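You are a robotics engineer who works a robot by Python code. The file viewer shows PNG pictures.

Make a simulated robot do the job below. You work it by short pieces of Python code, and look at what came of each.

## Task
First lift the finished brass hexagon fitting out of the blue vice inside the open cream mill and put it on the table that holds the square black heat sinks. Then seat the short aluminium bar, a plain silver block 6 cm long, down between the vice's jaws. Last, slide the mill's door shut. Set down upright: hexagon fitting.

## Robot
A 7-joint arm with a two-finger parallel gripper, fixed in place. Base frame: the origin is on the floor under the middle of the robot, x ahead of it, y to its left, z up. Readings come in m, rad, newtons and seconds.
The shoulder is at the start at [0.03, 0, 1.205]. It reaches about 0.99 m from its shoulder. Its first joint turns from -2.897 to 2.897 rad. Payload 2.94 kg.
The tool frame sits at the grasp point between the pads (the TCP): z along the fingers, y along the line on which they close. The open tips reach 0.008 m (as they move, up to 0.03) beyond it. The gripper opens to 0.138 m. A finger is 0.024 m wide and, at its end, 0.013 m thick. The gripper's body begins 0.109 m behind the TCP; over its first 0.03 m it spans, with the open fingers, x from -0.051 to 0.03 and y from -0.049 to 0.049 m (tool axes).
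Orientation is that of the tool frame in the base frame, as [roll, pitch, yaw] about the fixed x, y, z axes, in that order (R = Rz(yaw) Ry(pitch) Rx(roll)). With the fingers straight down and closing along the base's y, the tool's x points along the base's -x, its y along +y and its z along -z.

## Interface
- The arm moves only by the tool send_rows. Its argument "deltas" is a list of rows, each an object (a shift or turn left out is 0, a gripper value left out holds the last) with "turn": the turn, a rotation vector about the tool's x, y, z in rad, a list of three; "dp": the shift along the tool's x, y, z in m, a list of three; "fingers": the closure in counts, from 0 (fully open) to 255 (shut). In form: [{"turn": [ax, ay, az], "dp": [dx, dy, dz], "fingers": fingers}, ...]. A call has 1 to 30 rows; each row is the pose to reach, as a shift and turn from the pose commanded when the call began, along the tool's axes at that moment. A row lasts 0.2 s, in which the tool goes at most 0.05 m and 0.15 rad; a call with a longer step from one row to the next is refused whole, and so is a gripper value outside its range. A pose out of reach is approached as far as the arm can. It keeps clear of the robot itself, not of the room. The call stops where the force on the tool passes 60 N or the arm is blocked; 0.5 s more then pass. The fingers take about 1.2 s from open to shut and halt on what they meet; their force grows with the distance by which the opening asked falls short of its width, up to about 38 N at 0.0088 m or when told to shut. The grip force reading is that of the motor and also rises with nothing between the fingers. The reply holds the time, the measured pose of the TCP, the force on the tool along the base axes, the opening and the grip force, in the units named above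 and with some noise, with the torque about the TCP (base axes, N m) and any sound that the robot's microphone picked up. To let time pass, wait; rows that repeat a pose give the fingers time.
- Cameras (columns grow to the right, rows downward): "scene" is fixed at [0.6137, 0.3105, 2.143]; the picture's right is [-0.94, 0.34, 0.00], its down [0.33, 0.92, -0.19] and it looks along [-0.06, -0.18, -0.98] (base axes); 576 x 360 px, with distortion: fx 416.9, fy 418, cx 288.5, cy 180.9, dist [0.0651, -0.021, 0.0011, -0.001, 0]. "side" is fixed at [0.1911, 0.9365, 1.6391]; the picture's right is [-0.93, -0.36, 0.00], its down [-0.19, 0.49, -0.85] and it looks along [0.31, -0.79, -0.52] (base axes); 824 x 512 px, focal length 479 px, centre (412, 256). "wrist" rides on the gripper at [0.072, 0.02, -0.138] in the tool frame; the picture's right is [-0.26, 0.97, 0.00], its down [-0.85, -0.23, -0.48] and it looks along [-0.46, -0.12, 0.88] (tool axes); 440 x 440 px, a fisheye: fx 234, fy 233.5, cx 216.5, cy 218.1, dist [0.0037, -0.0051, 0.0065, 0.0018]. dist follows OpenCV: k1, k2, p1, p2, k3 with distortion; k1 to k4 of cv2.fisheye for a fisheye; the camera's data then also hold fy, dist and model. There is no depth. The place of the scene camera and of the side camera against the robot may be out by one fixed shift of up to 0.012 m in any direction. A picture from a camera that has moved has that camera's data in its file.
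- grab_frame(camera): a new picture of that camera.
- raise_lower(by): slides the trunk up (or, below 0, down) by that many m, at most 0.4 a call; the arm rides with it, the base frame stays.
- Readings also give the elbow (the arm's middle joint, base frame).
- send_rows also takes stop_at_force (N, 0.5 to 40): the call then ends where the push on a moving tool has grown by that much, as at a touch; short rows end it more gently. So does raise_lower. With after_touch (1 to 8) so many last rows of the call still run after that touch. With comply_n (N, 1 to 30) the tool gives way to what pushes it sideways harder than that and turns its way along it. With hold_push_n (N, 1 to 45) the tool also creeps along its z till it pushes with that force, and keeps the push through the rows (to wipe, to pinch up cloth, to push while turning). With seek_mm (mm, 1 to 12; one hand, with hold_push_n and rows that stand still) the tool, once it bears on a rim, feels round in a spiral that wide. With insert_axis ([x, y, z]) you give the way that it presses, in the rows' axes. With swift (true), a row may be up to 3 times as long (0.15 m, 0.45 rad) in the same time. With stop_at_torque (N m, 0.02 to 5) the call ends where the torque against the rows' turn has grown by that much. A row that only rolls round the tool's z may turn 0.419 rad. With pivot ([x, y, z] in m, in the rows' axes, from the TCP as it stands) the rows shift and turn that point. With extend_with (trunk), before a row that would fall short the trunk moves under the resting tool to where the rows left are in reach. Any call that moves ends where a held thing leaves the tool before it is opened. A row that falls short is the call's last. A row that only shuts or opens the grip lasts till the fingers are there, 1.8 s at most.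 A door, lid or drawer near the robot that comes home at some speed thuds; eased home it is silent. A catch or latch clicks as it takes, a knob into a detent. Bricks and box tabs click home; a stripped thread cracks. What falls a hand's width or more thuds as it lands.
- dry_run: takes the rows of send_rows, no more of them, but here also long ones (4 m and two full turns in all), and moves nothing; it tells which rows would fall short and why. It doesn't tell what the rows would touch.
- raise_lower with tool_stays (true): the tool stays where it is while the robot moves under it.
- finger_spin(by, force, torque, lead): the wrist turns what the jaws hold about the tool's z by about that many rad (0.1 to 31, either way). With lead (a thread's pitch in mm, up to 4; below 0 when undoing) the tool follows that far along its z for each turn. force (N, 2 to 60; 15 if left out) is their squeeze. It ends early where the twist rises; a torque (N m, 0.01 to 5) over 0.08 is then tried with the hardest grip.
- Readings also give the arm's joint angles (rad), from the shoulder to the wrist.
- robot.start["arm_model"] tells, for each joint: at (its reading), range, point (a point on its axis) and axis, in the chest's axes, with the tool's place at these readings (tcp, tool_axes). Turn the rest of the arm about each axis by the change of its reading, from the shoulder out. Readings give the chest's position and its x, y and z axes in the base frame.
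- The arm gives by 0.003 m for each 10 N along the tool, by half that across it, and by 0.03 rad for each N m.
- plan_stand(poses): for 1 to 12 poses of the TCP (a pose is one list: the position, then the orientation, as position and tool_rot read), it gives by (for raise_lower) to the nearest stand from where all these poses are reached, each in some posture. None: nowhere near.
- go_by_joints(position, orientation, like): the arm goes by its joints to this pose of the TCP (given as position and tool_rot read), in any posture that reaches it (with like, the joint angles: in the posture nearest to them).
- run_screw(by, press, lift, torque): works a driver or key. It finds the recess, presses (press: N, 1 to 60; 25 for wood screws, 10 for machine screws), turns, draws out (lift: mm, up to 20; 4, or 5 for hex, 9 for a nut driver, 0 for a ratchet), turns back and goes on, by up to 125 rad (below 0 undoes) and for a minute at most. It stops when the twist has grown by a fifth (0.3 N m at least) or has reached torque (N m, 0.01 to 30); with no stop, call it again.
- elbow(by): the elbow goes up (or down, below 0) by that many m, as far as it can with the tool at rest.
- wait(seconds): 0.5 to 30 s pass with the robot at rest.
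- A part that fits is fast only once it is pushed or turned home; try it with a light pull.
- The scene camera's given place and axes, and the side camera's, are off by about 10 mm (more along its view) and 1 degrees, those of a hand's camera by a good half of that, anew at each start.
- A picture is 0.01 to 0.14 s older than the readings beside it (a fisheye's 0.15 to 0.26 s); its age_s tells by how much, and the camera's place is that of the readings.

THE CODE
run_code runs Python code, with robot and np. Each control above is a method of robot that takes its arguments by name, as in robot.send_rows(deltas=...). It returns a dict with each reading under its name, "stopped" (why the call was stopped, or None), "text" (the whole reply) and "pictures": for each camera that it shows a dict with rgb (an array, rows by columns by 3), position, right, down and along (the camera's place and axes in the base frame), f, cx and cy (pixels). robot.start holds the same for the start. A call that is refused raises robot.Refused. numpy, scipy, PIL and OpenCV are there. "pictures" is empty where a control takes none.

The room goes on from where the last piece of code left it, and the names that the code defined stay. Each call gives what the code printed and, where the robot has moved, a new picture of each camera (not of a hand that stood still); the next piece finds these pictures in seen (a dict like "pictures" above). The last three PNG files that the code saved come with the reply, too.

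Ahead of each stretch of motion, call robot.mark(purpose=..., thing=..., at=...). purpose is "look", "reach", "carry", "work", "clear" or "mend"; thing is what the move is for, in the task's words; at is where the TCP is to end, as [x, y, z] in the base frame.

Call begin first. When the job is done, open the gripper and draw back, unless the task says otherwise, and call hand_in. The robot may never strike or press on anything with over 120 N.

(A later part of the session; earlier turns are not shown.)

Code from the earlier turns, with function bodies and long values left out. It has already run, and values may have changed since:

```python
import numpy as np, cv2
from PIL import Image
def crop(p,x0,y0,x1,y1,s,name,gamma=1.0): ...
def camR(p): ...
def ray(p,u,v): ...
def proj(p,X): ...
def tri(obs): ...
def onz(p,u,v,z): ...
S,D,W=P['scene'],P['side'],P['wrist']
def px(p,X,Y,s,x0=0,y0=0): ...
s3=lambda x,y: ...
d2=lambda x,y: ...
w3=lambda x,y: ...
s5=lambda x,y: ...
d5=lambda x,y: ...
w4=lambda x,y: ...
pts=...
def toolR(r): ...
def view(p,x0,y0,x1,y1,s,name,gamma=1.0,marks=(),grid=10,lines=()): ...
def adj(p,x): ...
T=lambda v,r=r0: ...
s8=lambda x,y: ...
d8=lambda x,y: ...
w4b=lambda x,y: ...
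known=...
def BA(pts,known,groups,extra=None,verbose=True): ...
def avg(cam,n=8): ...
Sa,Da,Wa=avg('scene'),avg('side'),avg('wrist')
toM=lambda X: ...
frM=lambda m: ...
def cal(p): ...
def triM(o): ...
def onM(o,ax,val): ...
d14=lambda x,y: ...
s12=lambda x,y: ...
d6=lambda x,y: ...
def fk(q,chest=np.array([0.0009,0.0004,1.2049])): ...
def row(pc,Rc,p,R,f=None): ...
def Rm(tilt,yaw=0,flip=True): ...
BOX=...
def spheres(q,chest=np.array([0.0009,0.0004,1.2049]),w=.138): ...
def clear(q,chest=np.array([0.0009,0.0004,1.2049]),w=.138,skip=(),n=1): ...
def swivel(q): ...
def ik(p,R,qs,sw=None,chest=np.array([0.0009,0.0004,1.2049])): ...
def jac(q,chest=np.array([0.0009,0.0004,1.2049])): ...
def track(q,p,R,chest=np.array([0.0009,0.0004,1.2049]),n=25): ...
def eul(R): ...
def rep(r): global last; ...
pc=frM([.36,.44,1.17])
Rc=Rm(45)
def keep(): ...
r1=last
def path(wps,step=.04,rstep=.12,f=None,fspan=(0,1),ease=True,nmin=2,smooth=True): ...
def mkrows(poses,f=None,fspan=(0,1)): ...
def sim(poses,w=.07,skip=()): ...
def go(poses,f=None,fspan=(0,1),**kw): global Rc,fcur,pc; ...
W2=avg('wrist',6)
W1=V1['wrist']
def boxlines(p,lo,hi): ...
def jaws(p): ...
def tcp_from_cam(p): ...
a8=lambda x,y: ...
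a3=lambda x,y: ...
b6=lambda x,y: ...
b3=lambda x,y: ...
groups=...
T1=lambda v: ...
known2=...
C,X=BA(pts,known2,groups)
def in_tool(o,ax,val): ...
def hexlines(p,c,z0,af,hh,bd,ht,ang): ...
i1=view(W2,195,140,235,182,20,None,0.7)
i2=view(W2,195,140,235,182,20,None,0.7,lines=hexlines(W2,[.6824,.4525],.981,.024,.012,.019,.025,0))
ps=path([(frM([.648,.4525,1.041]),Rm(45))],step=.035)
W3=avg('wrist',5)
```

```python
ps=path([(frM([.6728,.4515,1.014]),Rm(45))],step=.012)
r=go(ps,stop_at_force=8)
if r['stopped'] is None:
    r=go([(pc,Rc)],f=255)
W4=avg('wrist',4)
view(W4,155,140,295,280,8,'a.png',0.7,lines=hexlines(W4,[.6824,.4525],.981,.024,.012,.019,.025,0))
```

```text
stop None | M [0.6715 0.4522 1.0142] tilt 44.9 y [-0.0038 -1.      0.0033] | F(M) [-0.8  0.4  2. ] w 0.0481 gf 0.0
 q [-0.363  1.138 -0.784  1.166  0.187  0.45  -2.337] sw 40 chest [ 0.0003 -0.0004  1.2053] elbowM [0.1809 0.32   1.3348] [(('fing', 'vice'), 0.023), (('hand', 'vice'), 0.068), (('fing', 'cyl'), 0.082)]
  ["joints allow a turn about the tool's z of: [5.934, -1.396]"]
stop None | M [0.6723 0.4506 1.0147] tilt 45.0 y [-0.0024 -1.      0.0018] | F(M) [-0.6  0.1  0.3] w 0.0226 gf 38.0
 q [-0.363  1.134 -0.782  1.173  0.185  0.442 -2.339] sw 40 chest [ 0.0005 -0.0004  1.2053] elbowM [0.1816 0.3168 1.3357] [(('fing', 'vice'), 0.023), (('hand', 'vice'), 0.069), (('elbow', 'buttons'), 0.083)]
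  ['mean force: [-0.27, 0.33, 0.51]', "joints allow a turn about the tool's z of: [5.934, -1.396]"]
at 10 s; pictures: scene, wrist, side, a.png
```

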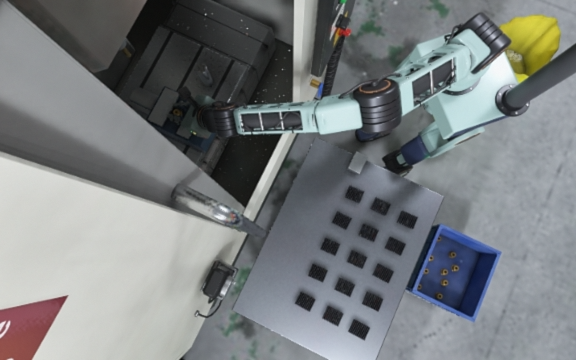

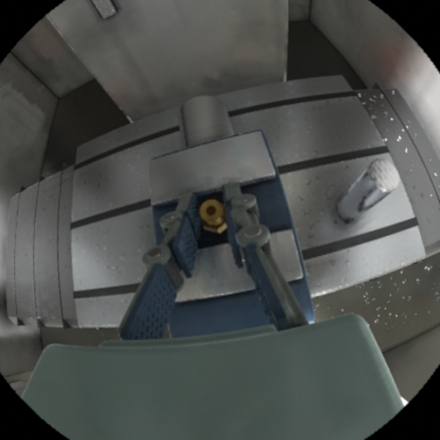

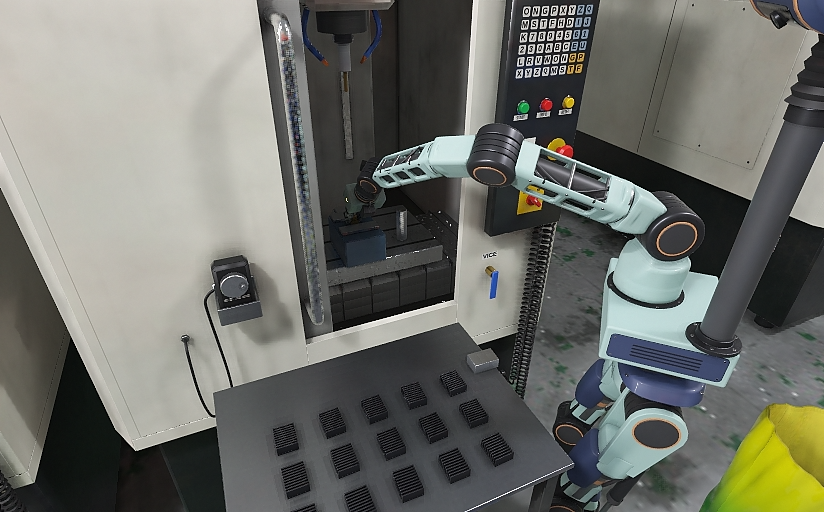

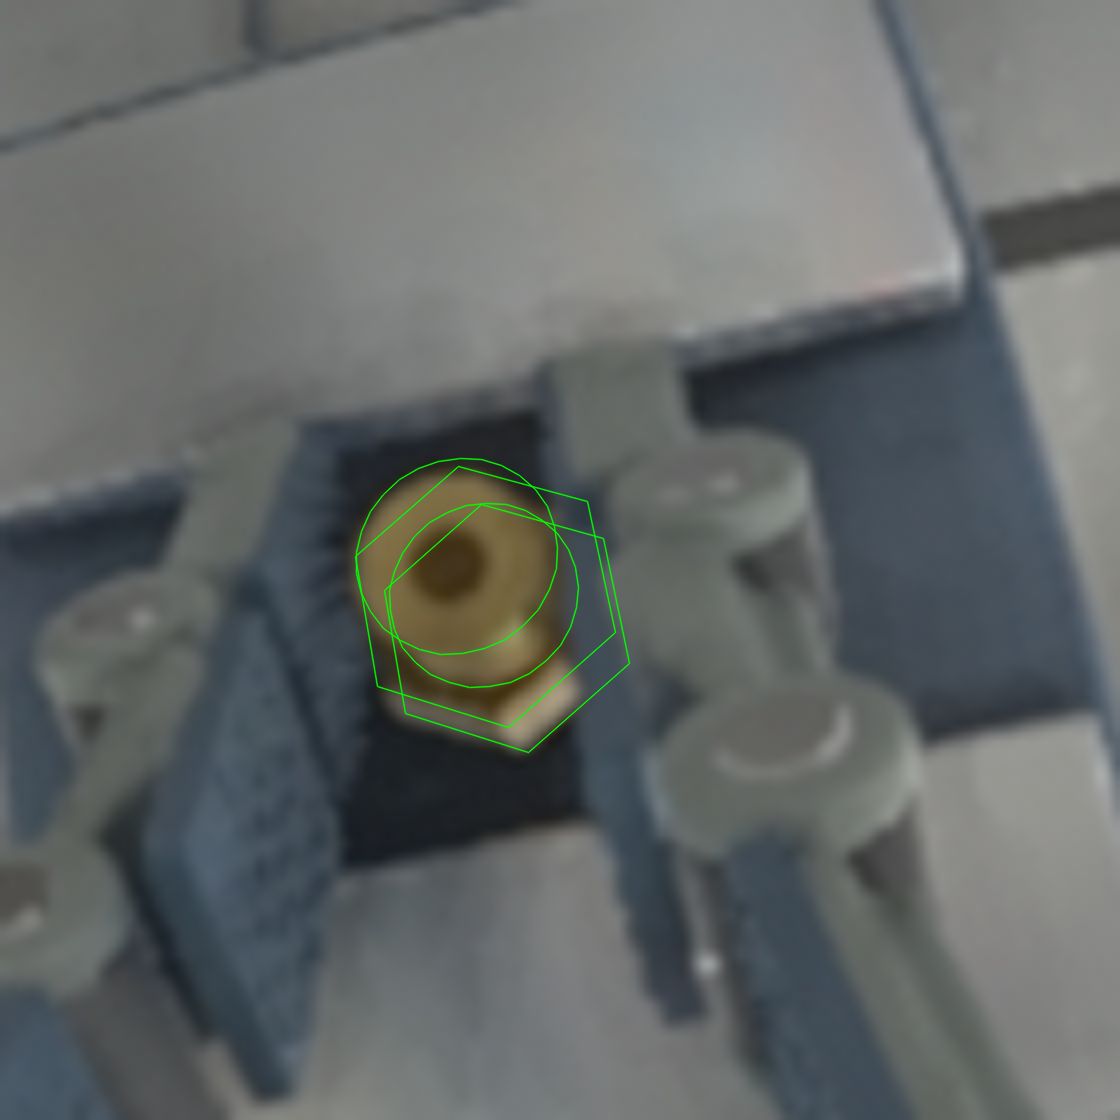

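```python
BOX['table']=([-.144,.295,.8],[.298,.895,.85]); BOX['sinks']=([-.09,.393,.84],[.137,.8,.872]); BOX['bar']=([.122,.29,.84],[.165,.356,.878])
c_fit=toM(pc).copy()
robot.mark(purpose='carry',thing='brass hexagon fitting',at=frM([.215,.41,.881]).tolist())
ps=path([(frM([.671,.4515,1.06]),Rm(45)),(frM([.53,.447,1.065]),Rm(45)),(frM([.25,.418,.975]),Rm(45)),(frM([.215,.41,.912]),Rm(45))],step=.04)
for p,R in ps: print(toM(p))
sim(ps,w=.023,skip=[('fing','vice')])
print(robot.dry_run(deltas=mkrows(ps))['text'])
```

```text
[0.6722 0.4515 1.0296]
[0.664  0.4513 1.0539]
[0.6311 0.4502 1.0614]
[0.592  0.449  1.0628]
[0.553  0.4477 1.0641]
[0.5148 0.4453 1.0597]
[0.4777 0.4416 1.0482]
[0.4406 0.4377 1.0363]
[0.4036 0.4339 1.0244]
[0.3665 0.4301 1.0125]
[0.3295 0.4262 1.0005]
[0.2924 0.4224 0.9886]
[0.2574 0.4185 0.9743]
[0.2339 0.4143 0.946 ]
[0.2207 0.4113 0.9222]
[0.215 0.41  0.912]
sim end q [-1.62  1.18 -0.98  2.14  0.36  0.32 -1.72] sw 52 worst (('fing', 'bar'), 0.051) n 16
every row is in reach
at 10 s; pictures: scene, wrist, side
```

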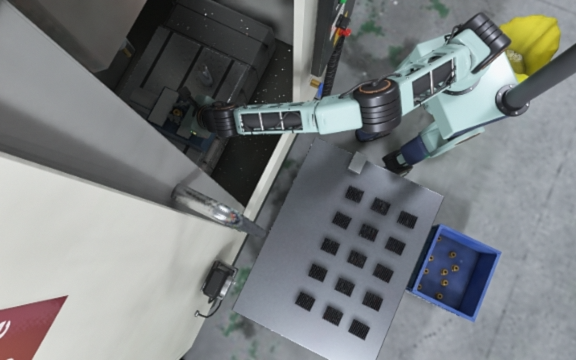

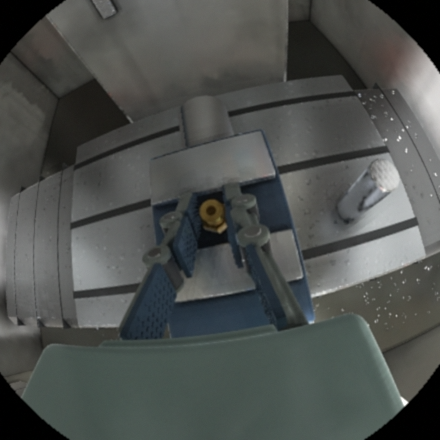

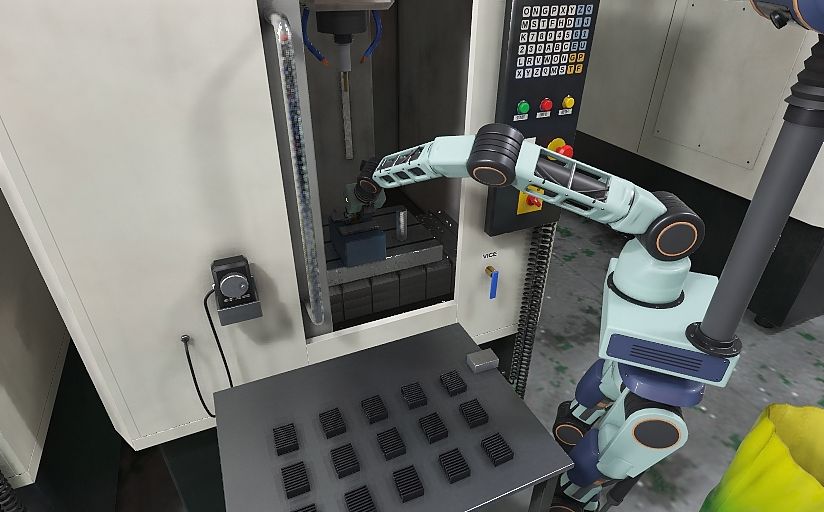

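```python
r=go(ps); r5=last
W5=avg('wrist',4)
view(W5,155,140,295,280,8,'a.png',0.7)
```

```text
stop None | M [0.2138 0.4083 0.9117] tilt 45.0 y [-0.0024 -1.      0.0018] | F(M) [-0.6 -0.2  0.3] w 0.0226 gf 37.3
 q [-1.627  1.178 -0.984  2.138  0.374  0.323 -1.724] sw 53 chest [ 0.0005 -0.0003  1.205 ] elbowM [-0.214   0.2693  1.3288] [(('fing', 'bar'), 0.05), (('fing', 'table'), 0.06), (('fing', 'sinks'), 0.066)]
  ["joints allow a turn about the tool's z of: [4.363, -2.618]"]
at 13 s; pictures: scene, wrist, side, a.png
```

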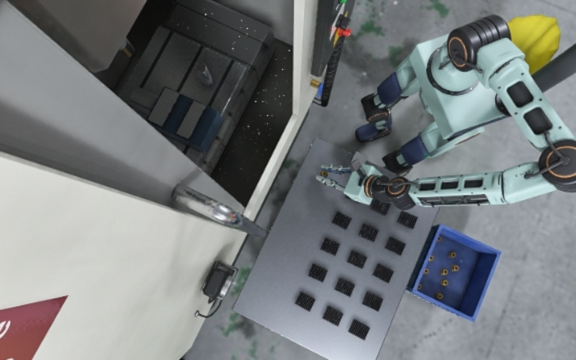

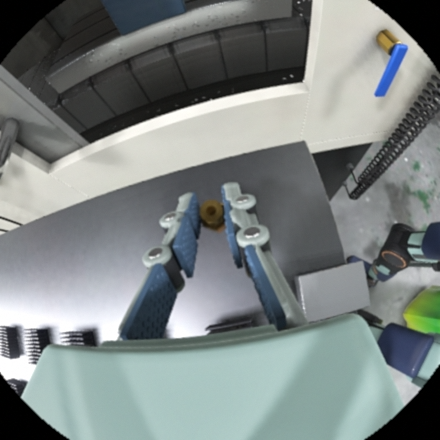

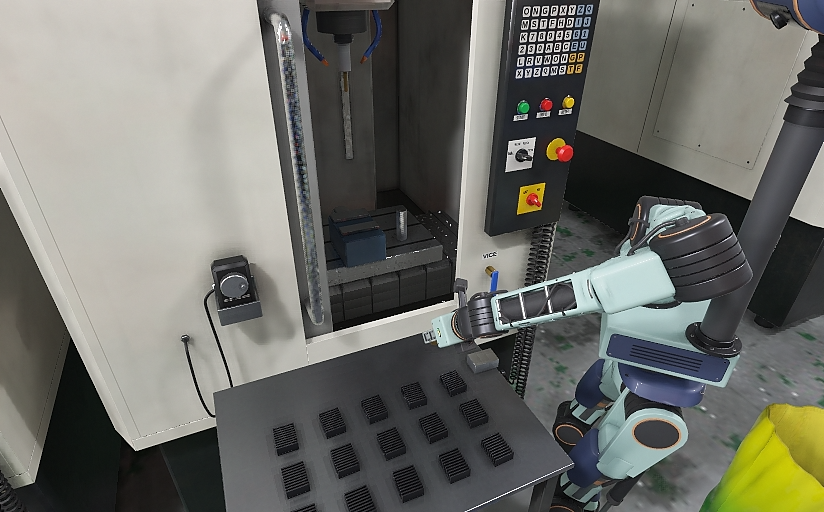

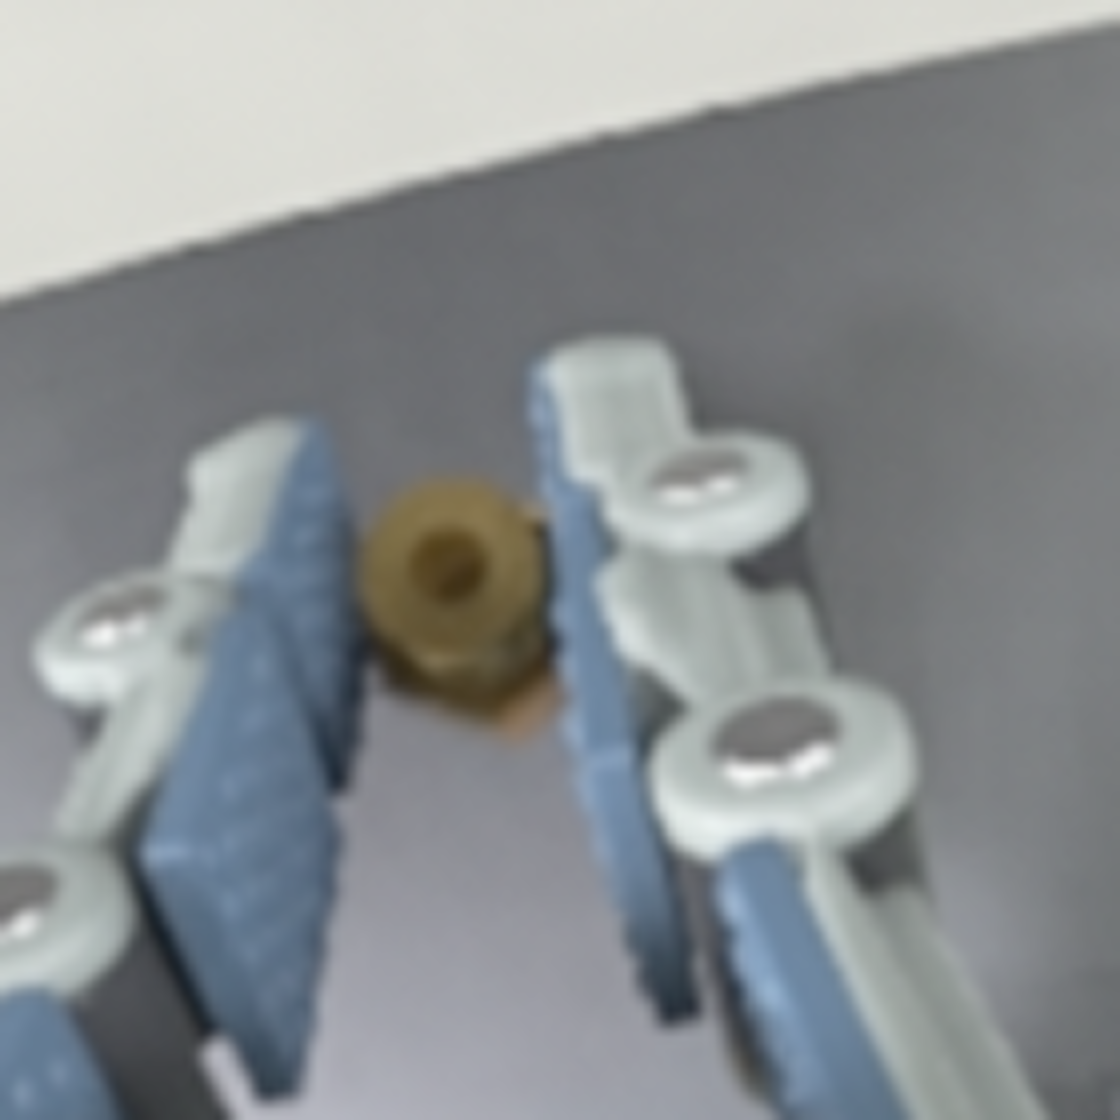

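```python
V5=keep()
def barlines(p,c,L=.0605,Wd=.039,z0=.8455,z1=.8738,ang=0):
    ca,sa=np.cos(np.radians(ang)),np.sin(np.radians(ang)); out=[]
    cs=np.array([[-1,-1],[1,-1],[1,1],[-1,1],[-1,-1]])*[Wd/2,L/2]@np.array([[ca,sa],[-sa,ca]])+c[:2]
    for z in(z0,z1):
        pp=np.vstack([np.linspace([*cs[i],z],[*cs[i+1],z],8) for i in range(4)]); out.append(proj(cal(p),frM(pp)))
    return out
view(W5,270,230,400,350,9,'a.png',1,lines=barlines(W5,np.array([.1438,.3233]),ang=-1.8))
view(W5,0,0,440,440,3,'b.png',0.8,marks=proj(cal(W5),[X[k] for k in('tab_c1','sill_in','hs10','hs20','hs30','hs40')]))
view(Da,455,335,510,385,20,'c.png',1,lines=barlines(Da,np.array([.1438,.3233]),ang=-1.8))
```

```text
at 13 s; pictures: a.png, b.png, c.png
```

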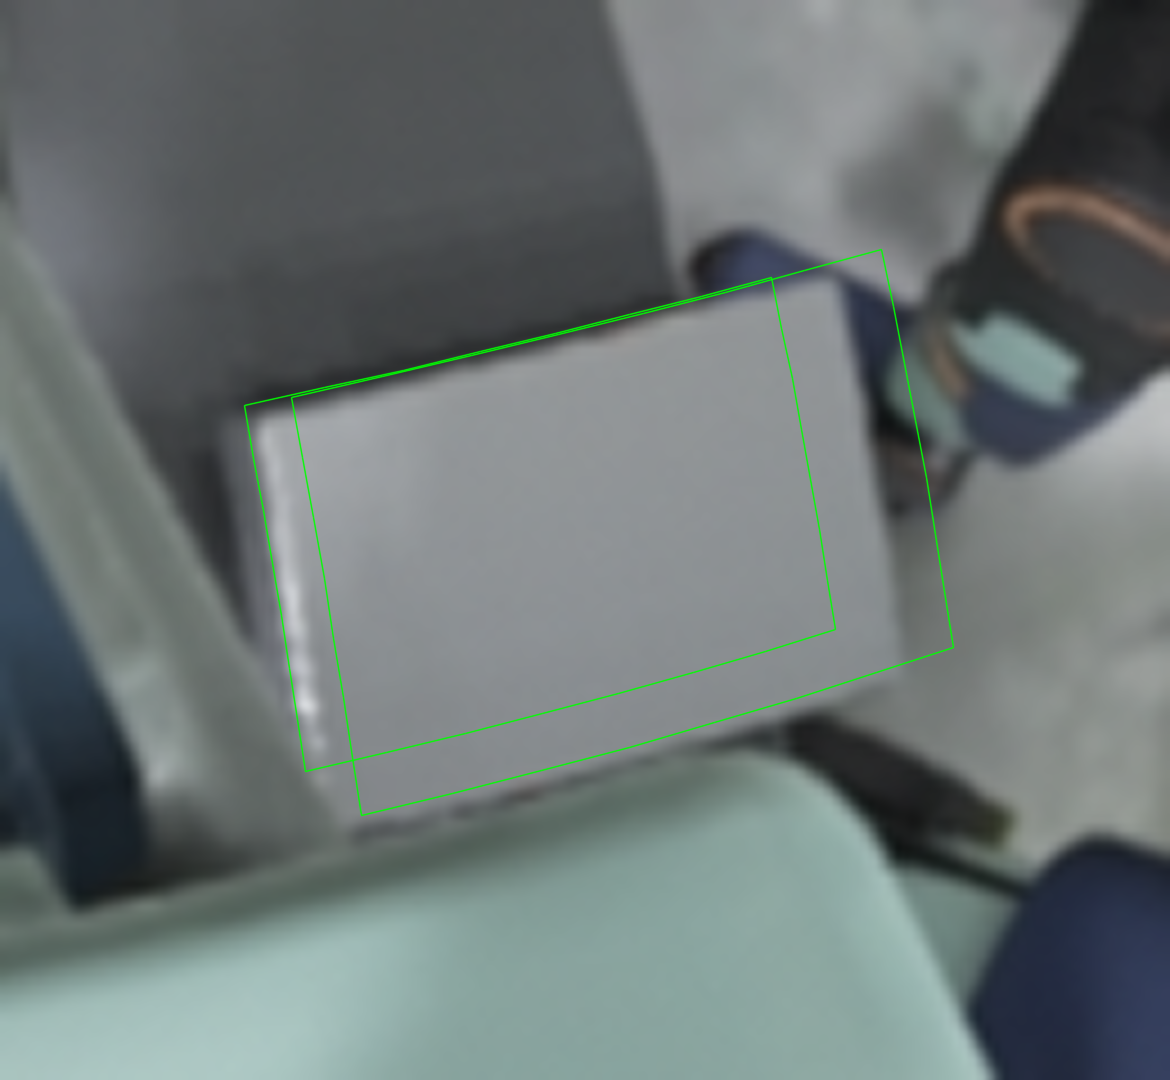

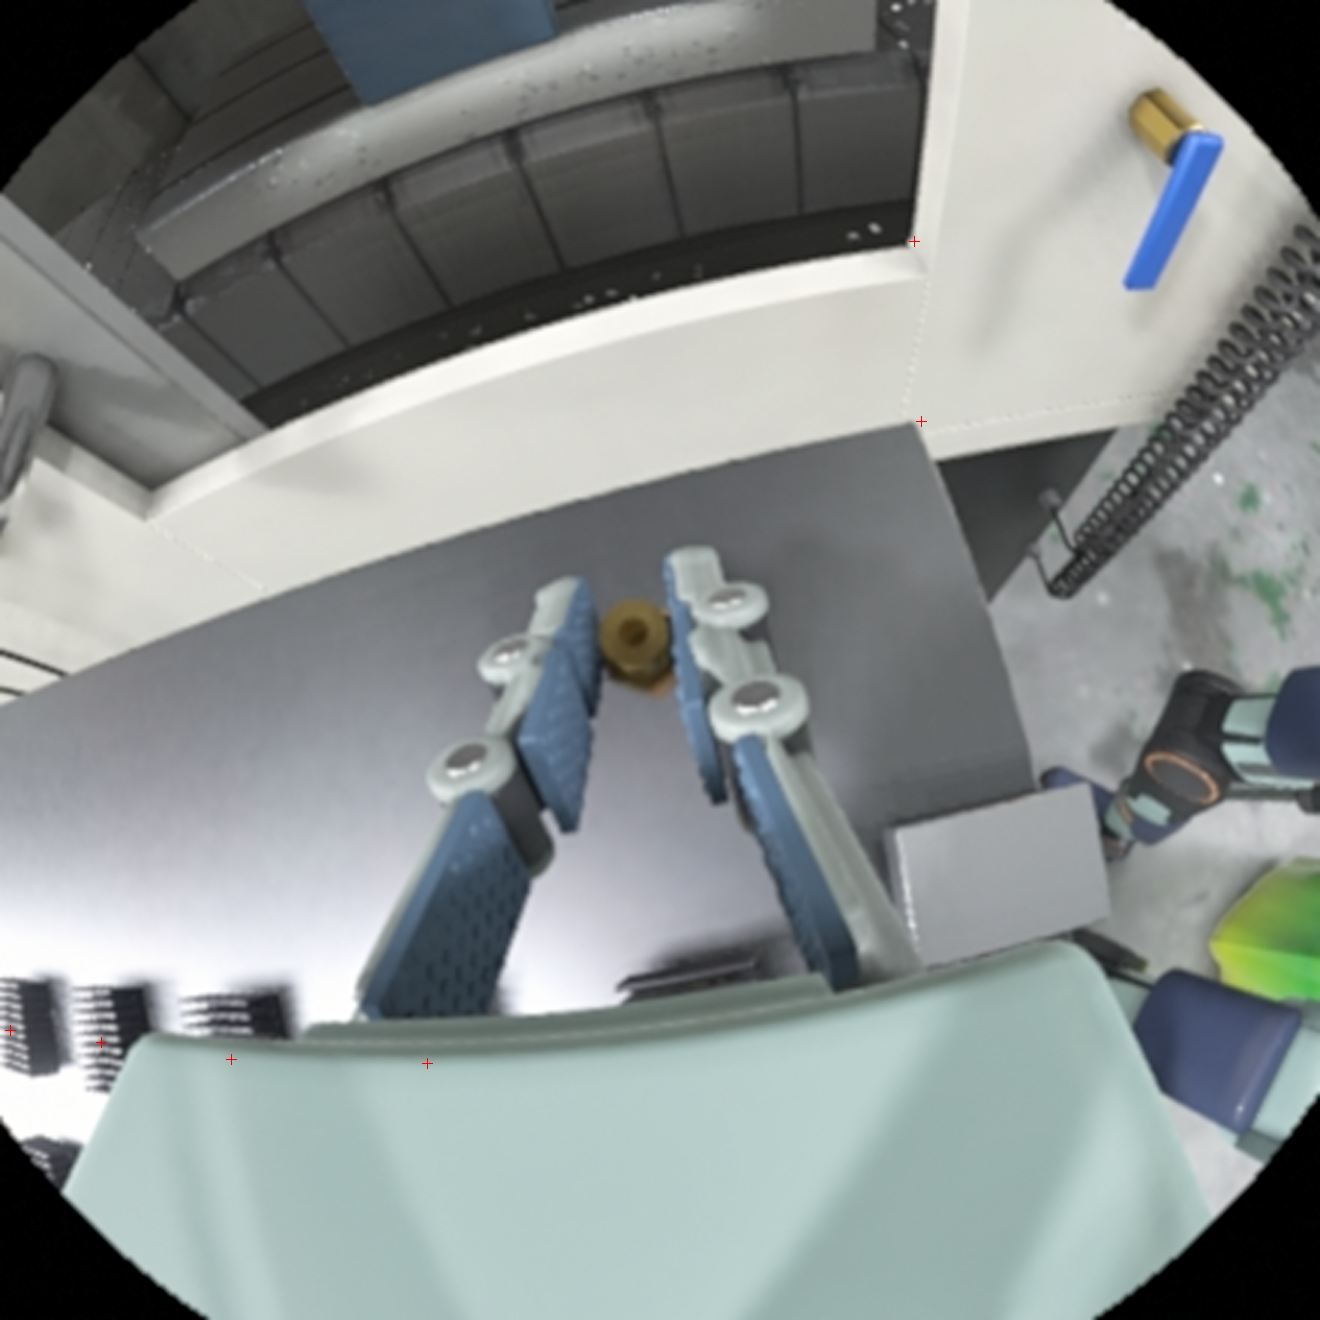

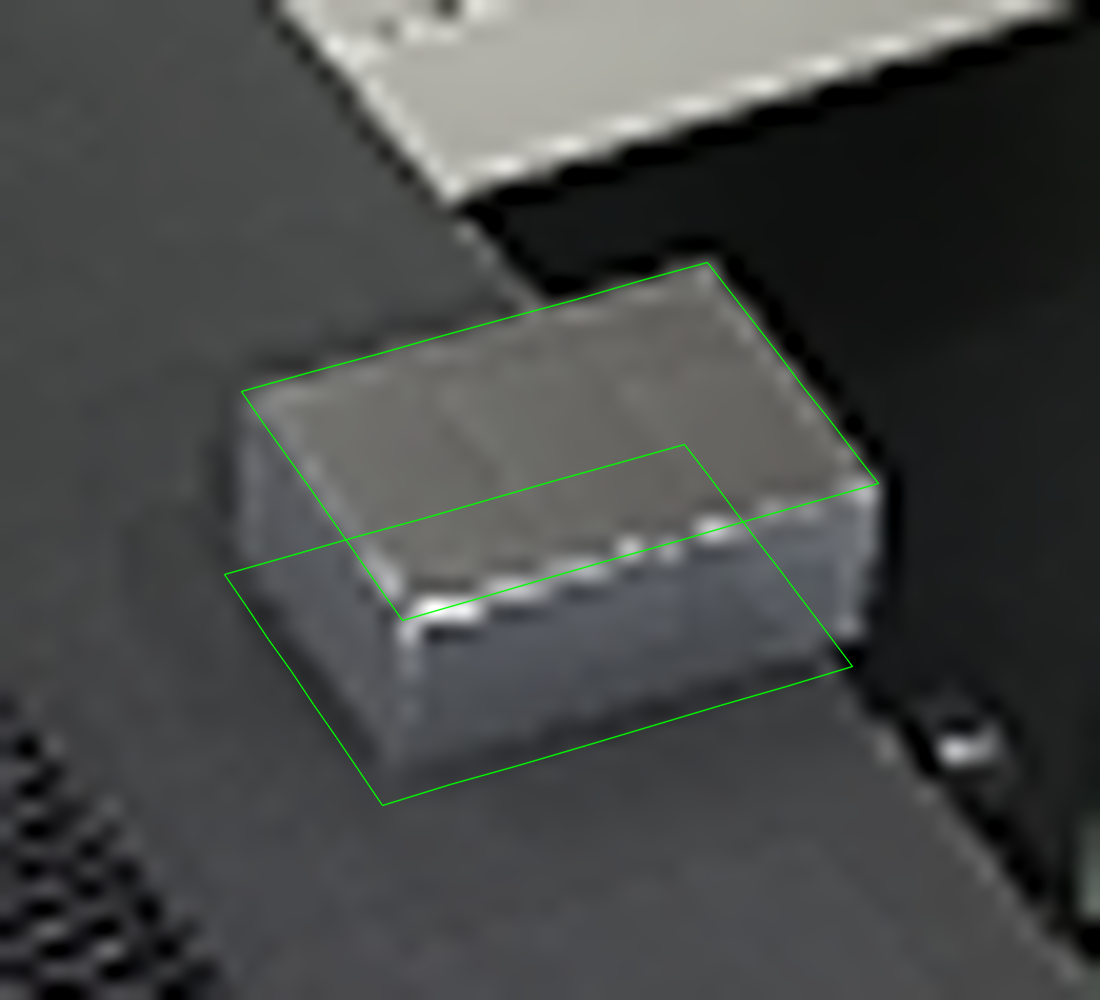

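```python
zs=[.906,.900,.894,.890,.887,.8845,.882,.880,.878,.876,.874,.872]
ps=[(frM([.215,.41,z]),Rm(45)) for z in zs]
r=go(ps,stop_at_force=4)
W6=avg('wrist',4); print(toM(tcp_from_cam(W6)[0]))
view(W6,155,140,295,280,8,'a.png',0.7)
```

```text
stop stopped in row 11: the force on the tool changed by as much as was asked; the commanded pose now lies on the row's line, as far along as the tool got | M [0.2158 0.4098 0.8801] tilt 45.0 y [-0.0024 -1.      0.0018] | F(M) [0.3 0.  1.1] w 0.0226 gf 37.9
 q [-1.593  1.251 -0.93   2.105  0.433  0.288 -1.726] sw 54 chest [ 0.0005 -0.0004  1.2053] elbowM [-0.2126  0.2828  1.2985] [(('fing', 'table'), 0.027), (('fing', 'bar'), 0.027), (('fing', 'sinks'), 0.044)]
  ["joints allow a turn about the tool's z of: [5.061, -2.618]", "stopped in row 11: the force on the tool changed by as much as was asked; the commanded pose now lies on the row's line, as far along as the tool got"]
[0.217  0.4103 0.8806]
at 16 s; pictures: scene, wrist, side, a.png
```

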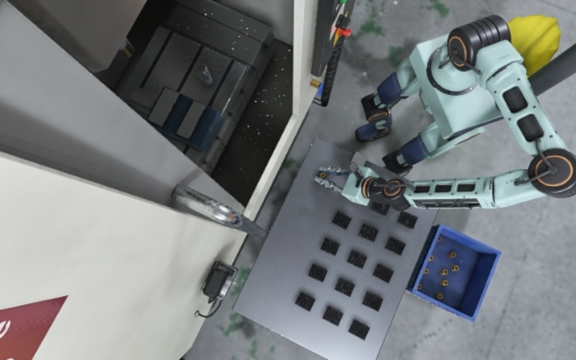

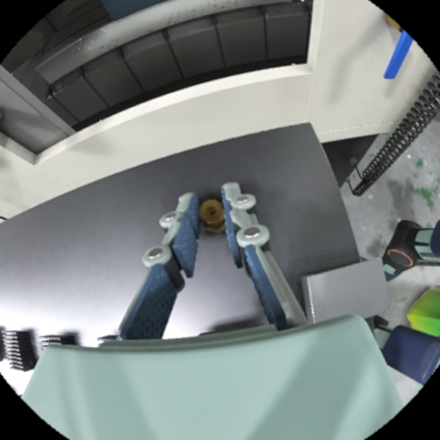

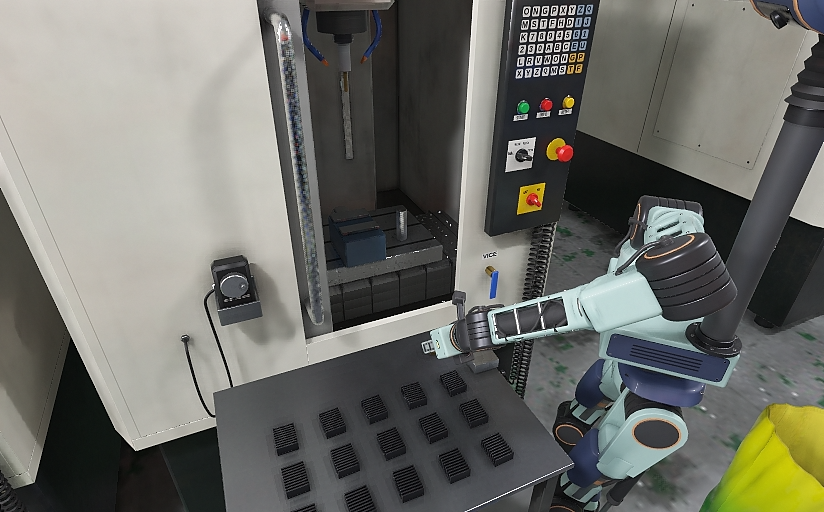

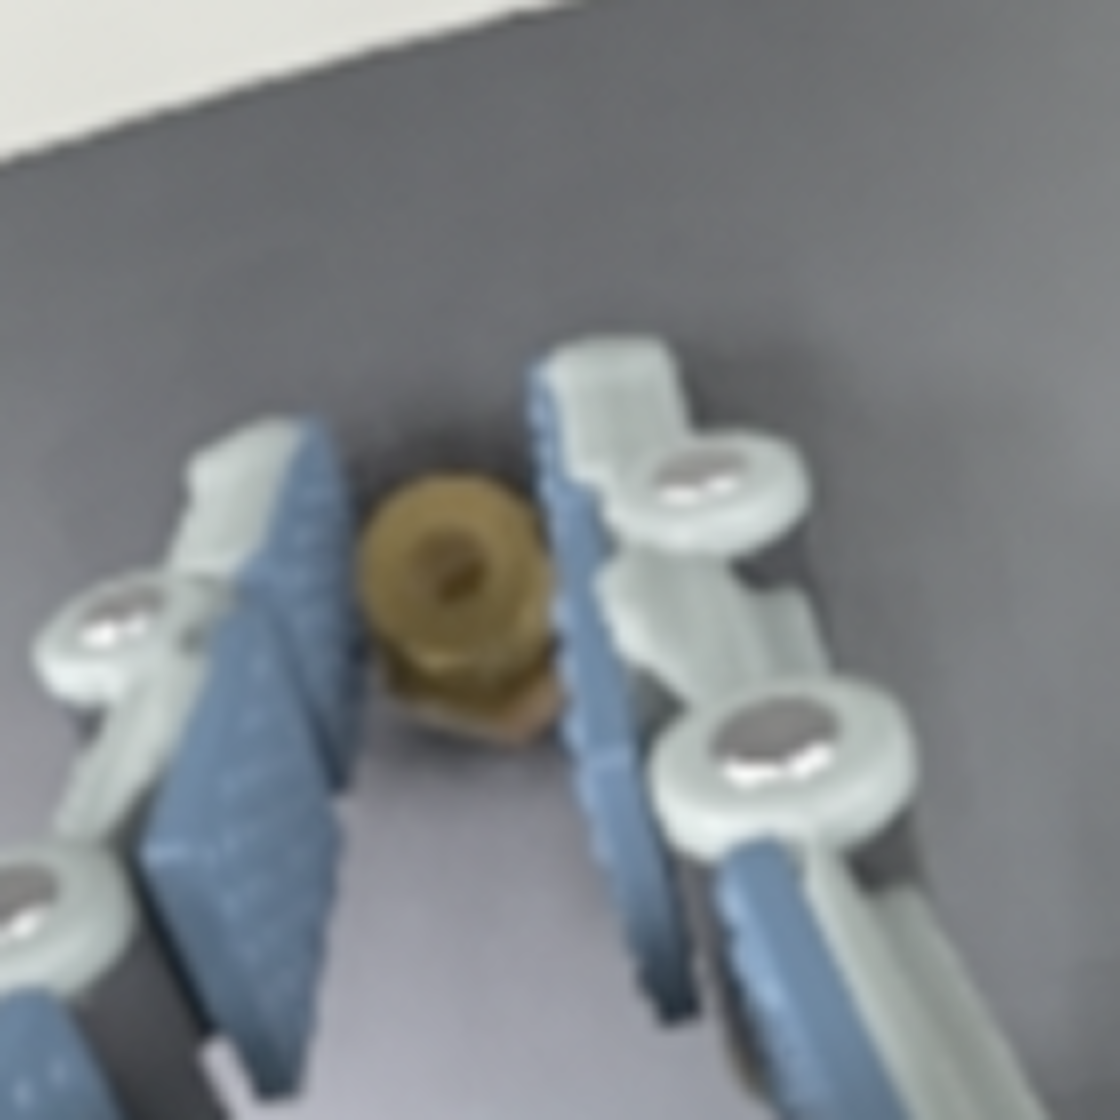

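```python
pc=frM([.215,.41,.8797]); Rc=Rm(45)
e9=lambda x,y:px(W5,x,y,9,270,230); e3=lambda x,y:px(W5,x,y,3); d20=lambda x,y:px(D,x,y,20,455,335)
pts['bar_a']=[s5(1186,657),d20(708,265),w4(535,130),e9(836,278)]
pts['bar_b']=[s5(1236,684),d20(880,485),w4(563,83),e9(906,668)]
pts['bar_c']=[s5(1196,770),d20(405,620),w4(634,127),e9(324,838)]
pts['bar_d']=[s5(1141,742),d20(243,395),w4(606,172),e9(256,418)]
pts['tab_c1']+=[e3(916,422)]; pts['sill_in']+=[e3(910,244)]
C,X=BA(pts,known2,groups,extra=lambda Xd:[(Xd['tab_c1'][2]-.8475)/.002],verbose=False); print(C)
for k in X:
    if k[:3] in('bar','tab','jaw','fit','sil') or k=='hs00': print(k,toM(X[k]))
cb=toM(np.mean([X['bar_'+k] for k in'abcd'],0)); print(cb)
dl=toM(X['bar_d']-X['bar_a']+X['bar_c']-X['bar_b'])/2; dw=toM(X['bar_a']-X['bar_b']+X['bar_d']-X['bar_c'])/2
print(np.linalg.norm(dl),np.linalg.norm(dw),np.degrees(np.arctan2(-dl[0],dl[1])),np.degrees(np.arctan2(dw[1],dw[0])))
view(W6,280,230,410,350,9,'a.png',1,lines=barlines(W6,cb,L=.06,Wd=.04,z0=.8475,z1=cb[2],ang=-1.5))
```

```text
[[-0.0029 -0.0034 -0.0184 -0.0297 -0.0077 -0.0137]
 [-0.0011  0.0086 -0.0048  0.0045 -0.     -0.0093]
 [ 0.0045 -0.0018 -0.0045 -0.0069 -0.0029 -0.0066]]
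fit_top [0.6828 0.4511 1.0057]
tab_c1 [0.2985 0.3022 0.8466]
tab_c2 [-0.1463  0.2995  0.8463]
tab_c3 [0.296  0.8966 0.8463]
sill_in [0.4024 0.2621 0.8368]
bar_a [0.1605 0.2959 0.8732]
bar_b [0.1222 0.297  0.8731]
bar_c [0.1236 0.3566 0.8733]
bar_d [0.1629 0.3553 0.8733]
hs00 [0.1113 0.4182 0.8672]
jawF_b [0.6189 0.3955 0.9889]
jawF_c [0.6192 0.506  0.9888]
jawF_d [0.6585 0.5061 0.989 ]
jawR_b [0.7072 0.3956 0.9888]
jawR_c [0.7066 0.5063 0.989 ]
jawF_a [0.6598 0.3959 0.9889]
jawR_a [0.754  0.3961 0.9889]
[0.1423 0.3262 0.8732]
0.059523749116037424 0.03885794098901792 -1.7992991604960151 -1.761722132705328
at 16 s; pictures: a.png
```

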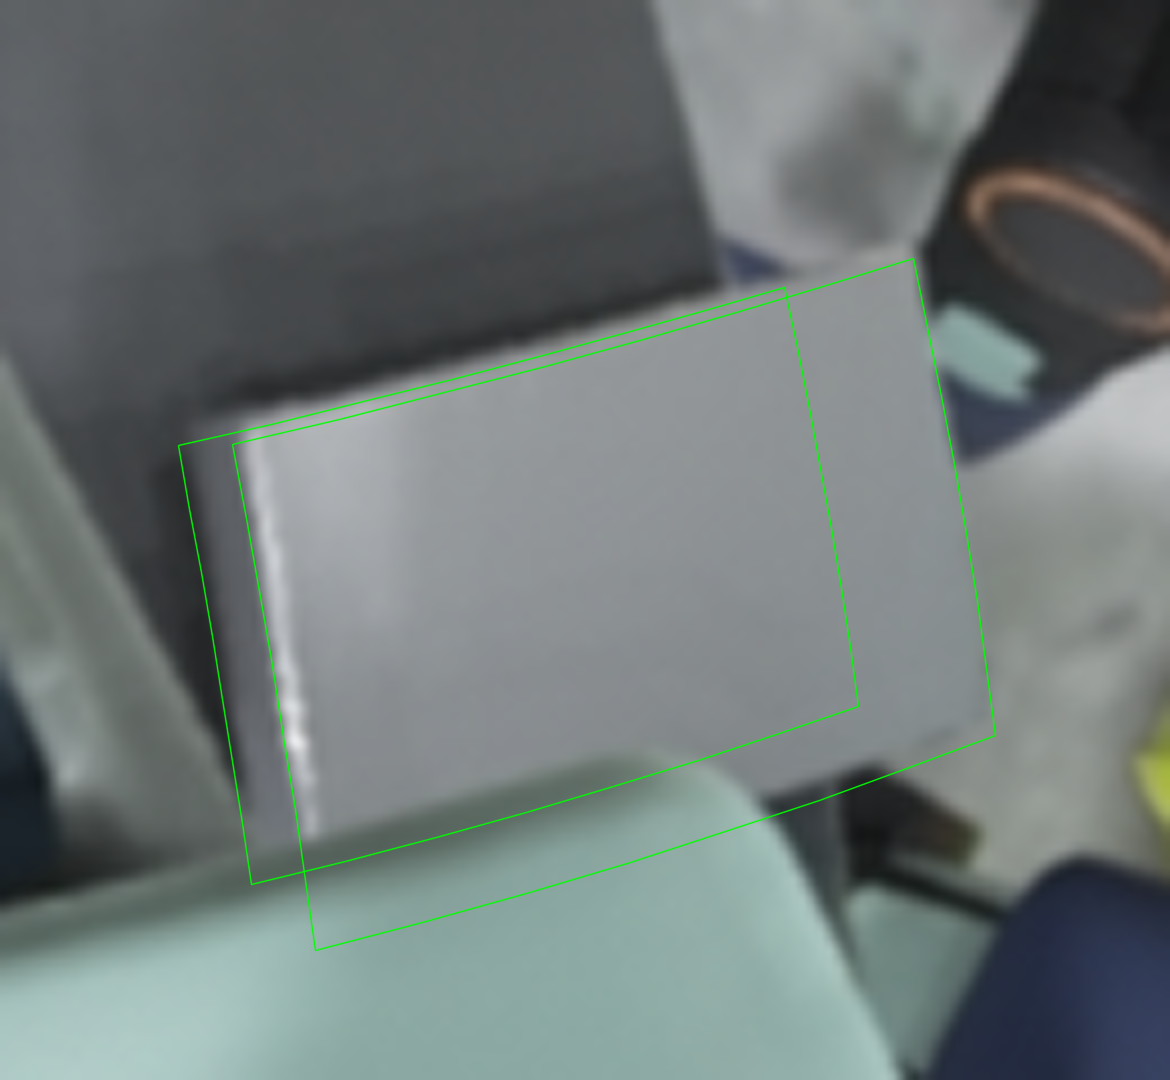

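```python
robot.mark(purpose='clear',thing='brass hexagon fitting',at=frM([.195,.408,.915]).tolist())
ps=path([(frM([.195,.408,.921]),Rm(45)),(frM([.135,.335,.932]),Rm(45,-1.8)),(frM([.122,.3265,.912]),Rm(45,-1.8))],step=.028)
for p,R in ps: print(toM(p))
sim(ps,w=.082,skip=[('fing','table'),('fing','bar')]); print(robot.dry_run(deltas=mkrows(ps))['text'])
r=go([(pc,Rc)],f=172)
robot.mark(purpose='reach',thing='short aluminium bar',at=frM([.135,.326,.879]).tolist())
r=go(ps,f=102,fspan=(.2,.9))
W7=avg('wrist',4); print(toM(tcp_from_cam(W7)[0]))
view(W7,130,140,300,300,7,'a.png',1,lines=barlines(W7,cb,L=.06,Wd=.04,z0=.8475,z1=cb[2],ang=-1.8))
```

```text
[0.2103 0.4095 0.8894]
[0.201  0.4086 0.9086]
[0.1867 0.3979 0.9225]
[0.1698 0.3773 0.9256]
[0.1529 0.3568 0.9287]
[0.1363 0.3375 0.929 ]
[0.1261 0.3292 0.9184]
[0.122  0.3265 0.912 ]
sim end q [-1.99  1.16 -0.98  2.34  0.48  0.42 -1.58] sw 53 worst (('fing', 'sinks'), 0.04) n 8
every row is in reach
stop None | M [0.2157 0.4099 0.8803] tilt 45.0 y [-0.0024 -1.      0.0018] | F(M) [ 0.4 -0.4  0.1] w 0.0445 gf 0.5
 q [-1.595  1.251 -0.93   2.105  0.433  0.286 -1.724] sw 54 chest [ 0.0005 -0.0004  1.2053] elbowM [-0.2126  0.2828  1.2985] [(('fing', 'bar'), 0.022), (('fing', 'table'), 0.027), (('fing', 'sinks'), 0.043)]
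  ['mean force: [-0.02, 0.21, 0.76]', "joints allow a turn about the tool's z of: [5.061, -2.618]"]
stop None | M [0.122  0.3269 0.9114] tilt 44.9 y [-0.0295 -0.9996 -0.0011] | F(M) [-0.3 -0.   0.3] w 0.0831 gf 1.7
 q [-1.869  1.028 -0.853  2.339  0.019  0.372 -1.155] sw 43 chest [ 0.0006 -0.0005  1.205 ] elbowM [-0.2502  0.1927  1.3698] [(('fing', 'bar'), 0.036), (('fing', 'sinks'), 0.038), (('fing', 'table'), 0.059)]
  ["joints allow a turn about the tool's z of: [0.0, -2.793]"]
[0.1221 0.3292 0.9117]
at 20 s; pictures: scene, wrist, side, a.png
```

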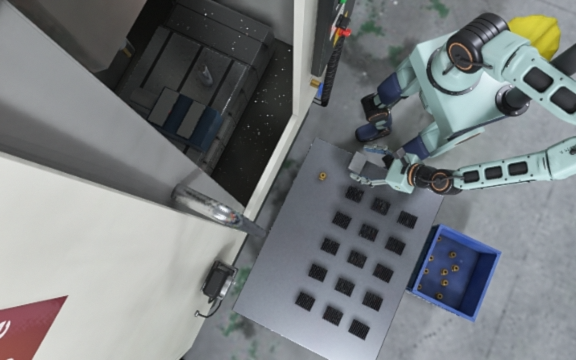

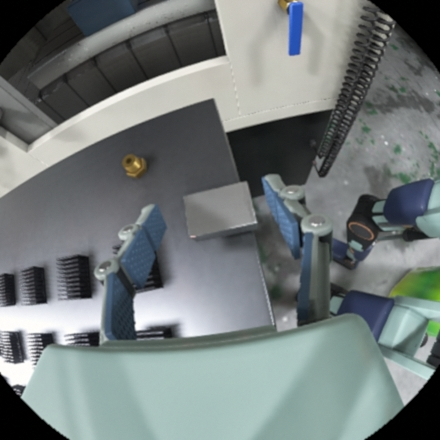

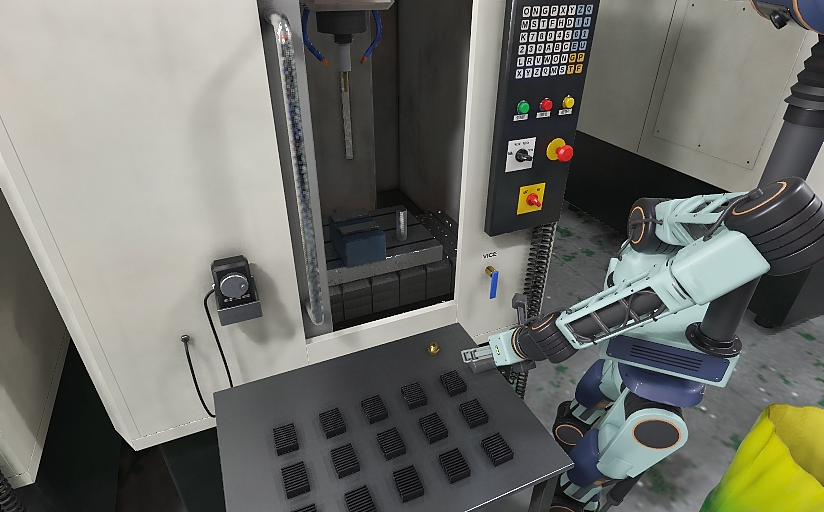

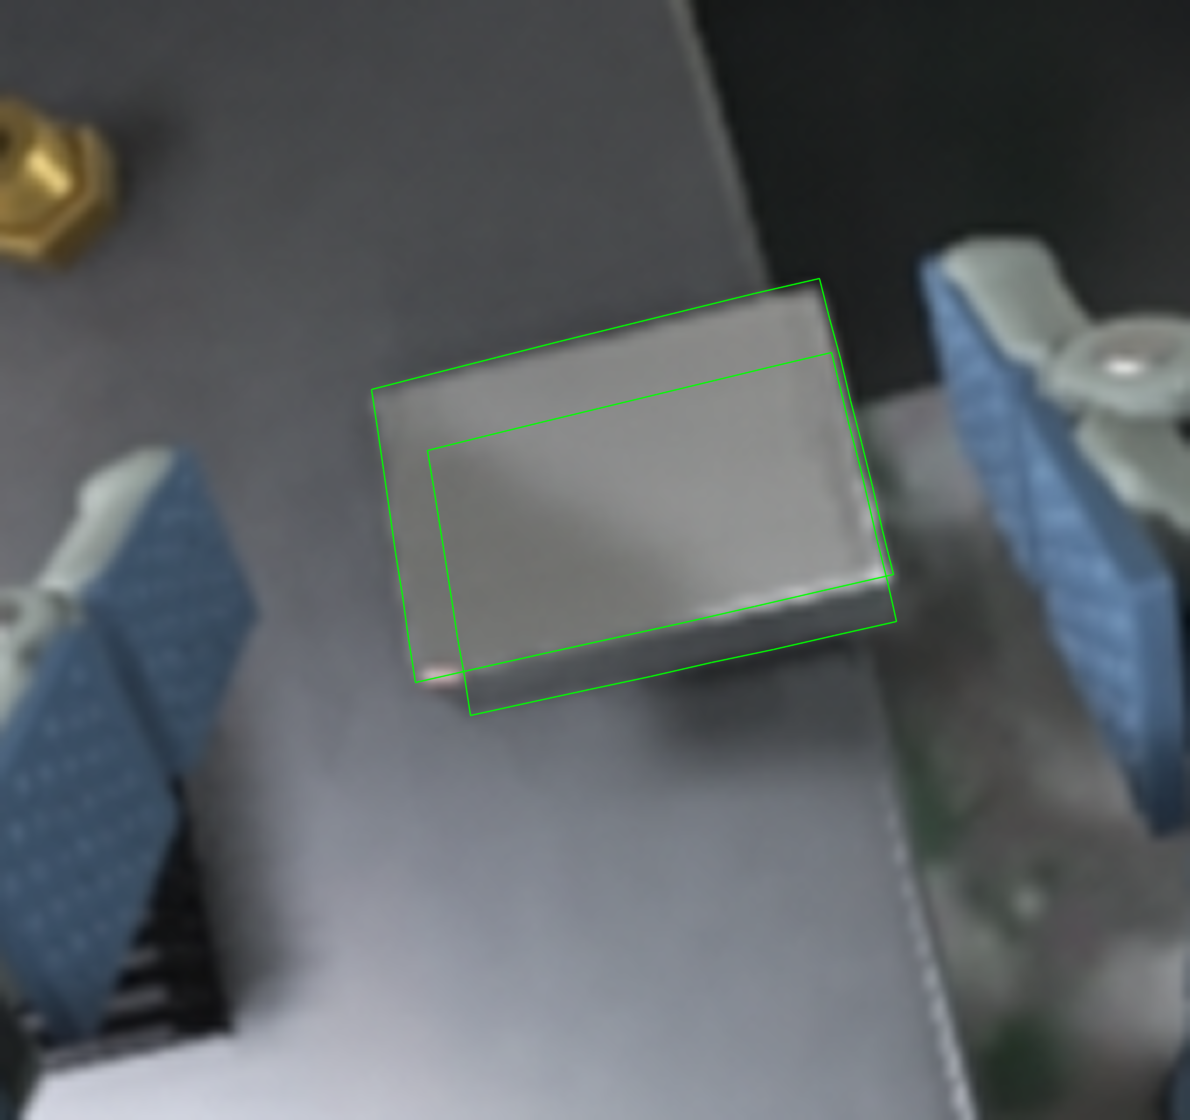

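```python
print('sink edge',onM(px(W7,232,1030,7,130,140),2,.847),onM(px(W7,232,1030,7,130,140),2,.867))
ps=path([(frM([.1338,.3255,.879]),Rm(45,-1.8))],step=.012); sim(ps,w=.076,skip=[('fing','table'),('fing','bar')])
r=go(ps,f=112,stop_at_force=8)
if r['stopped'] is None:
    r=go([(pc,Rc)],f=255)
W8=avg('wrist',4); print(toM(tcp_from_cam(W8)[0]))
view(W8,130,140,300,300,7,'a.png',1,lines=barlines(W8,cb,L=.06,Wd=.04,z0=.8475,z1=cb[2],ang=-1.8))
```

```text
sink edge [0.0869 0.4003 0.847 ] [0.0857 0.3916 0.867 ]
sim end q [-1.81  1.11 -0.79  2.32  0.05  0.3  -1.14] sw 44 worst (('fing', 'sinks'), 0.011) n 5
stop None | M [0.1334 0.3253 0.8775] tilt 45.1 y [-0.0334 -0.9994  0.0018] | F(M) [ 0.6 -0.6  0.2] w 0.0773 gf 0.1
 q [-1.806  1.117 -0.785  2.314  0.038  0.298 -1.129] sw 44 chest [ 0.0005 -0.0004  1.205 ] elbowM [-0.2509  0.2171  1.3413] [(('fing', 'bar'), 0.005), (('fing', 'sinks'), 0.01), (('fing', 'table'), 0.026)]
  ["joints allow a turn about the tool's z of: [0.524, -2.967]"]
stop None | M [0.1344 0.3256 0.8793] tilt 45.1 y [-0.0353 -0.9994 -0.0003] | F(M) [0.2 0.5 3.7] w 0.0601 gf 36.8
 q [-1.808  1.115 -0.789  2.316  0.038  0.298 -1.127] sw 44 chest [ 0.0004 -0.0004  1.205 ] elbowM [-0.2515  0.2157  1.3418] [(('fing', 'bar'), 0.001), (('fing', 'sinks'), 0.017), (('fing', 'table'), 0.027)]
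  ['mean force: [0.65, 0.61, 2.5]', "joints allow a turn about the tool's z of: [0.524, -2.967]"]
[0.1341 0.326  0.8806]
at 23 s; pictures: scene, wrist, side, a.png
```

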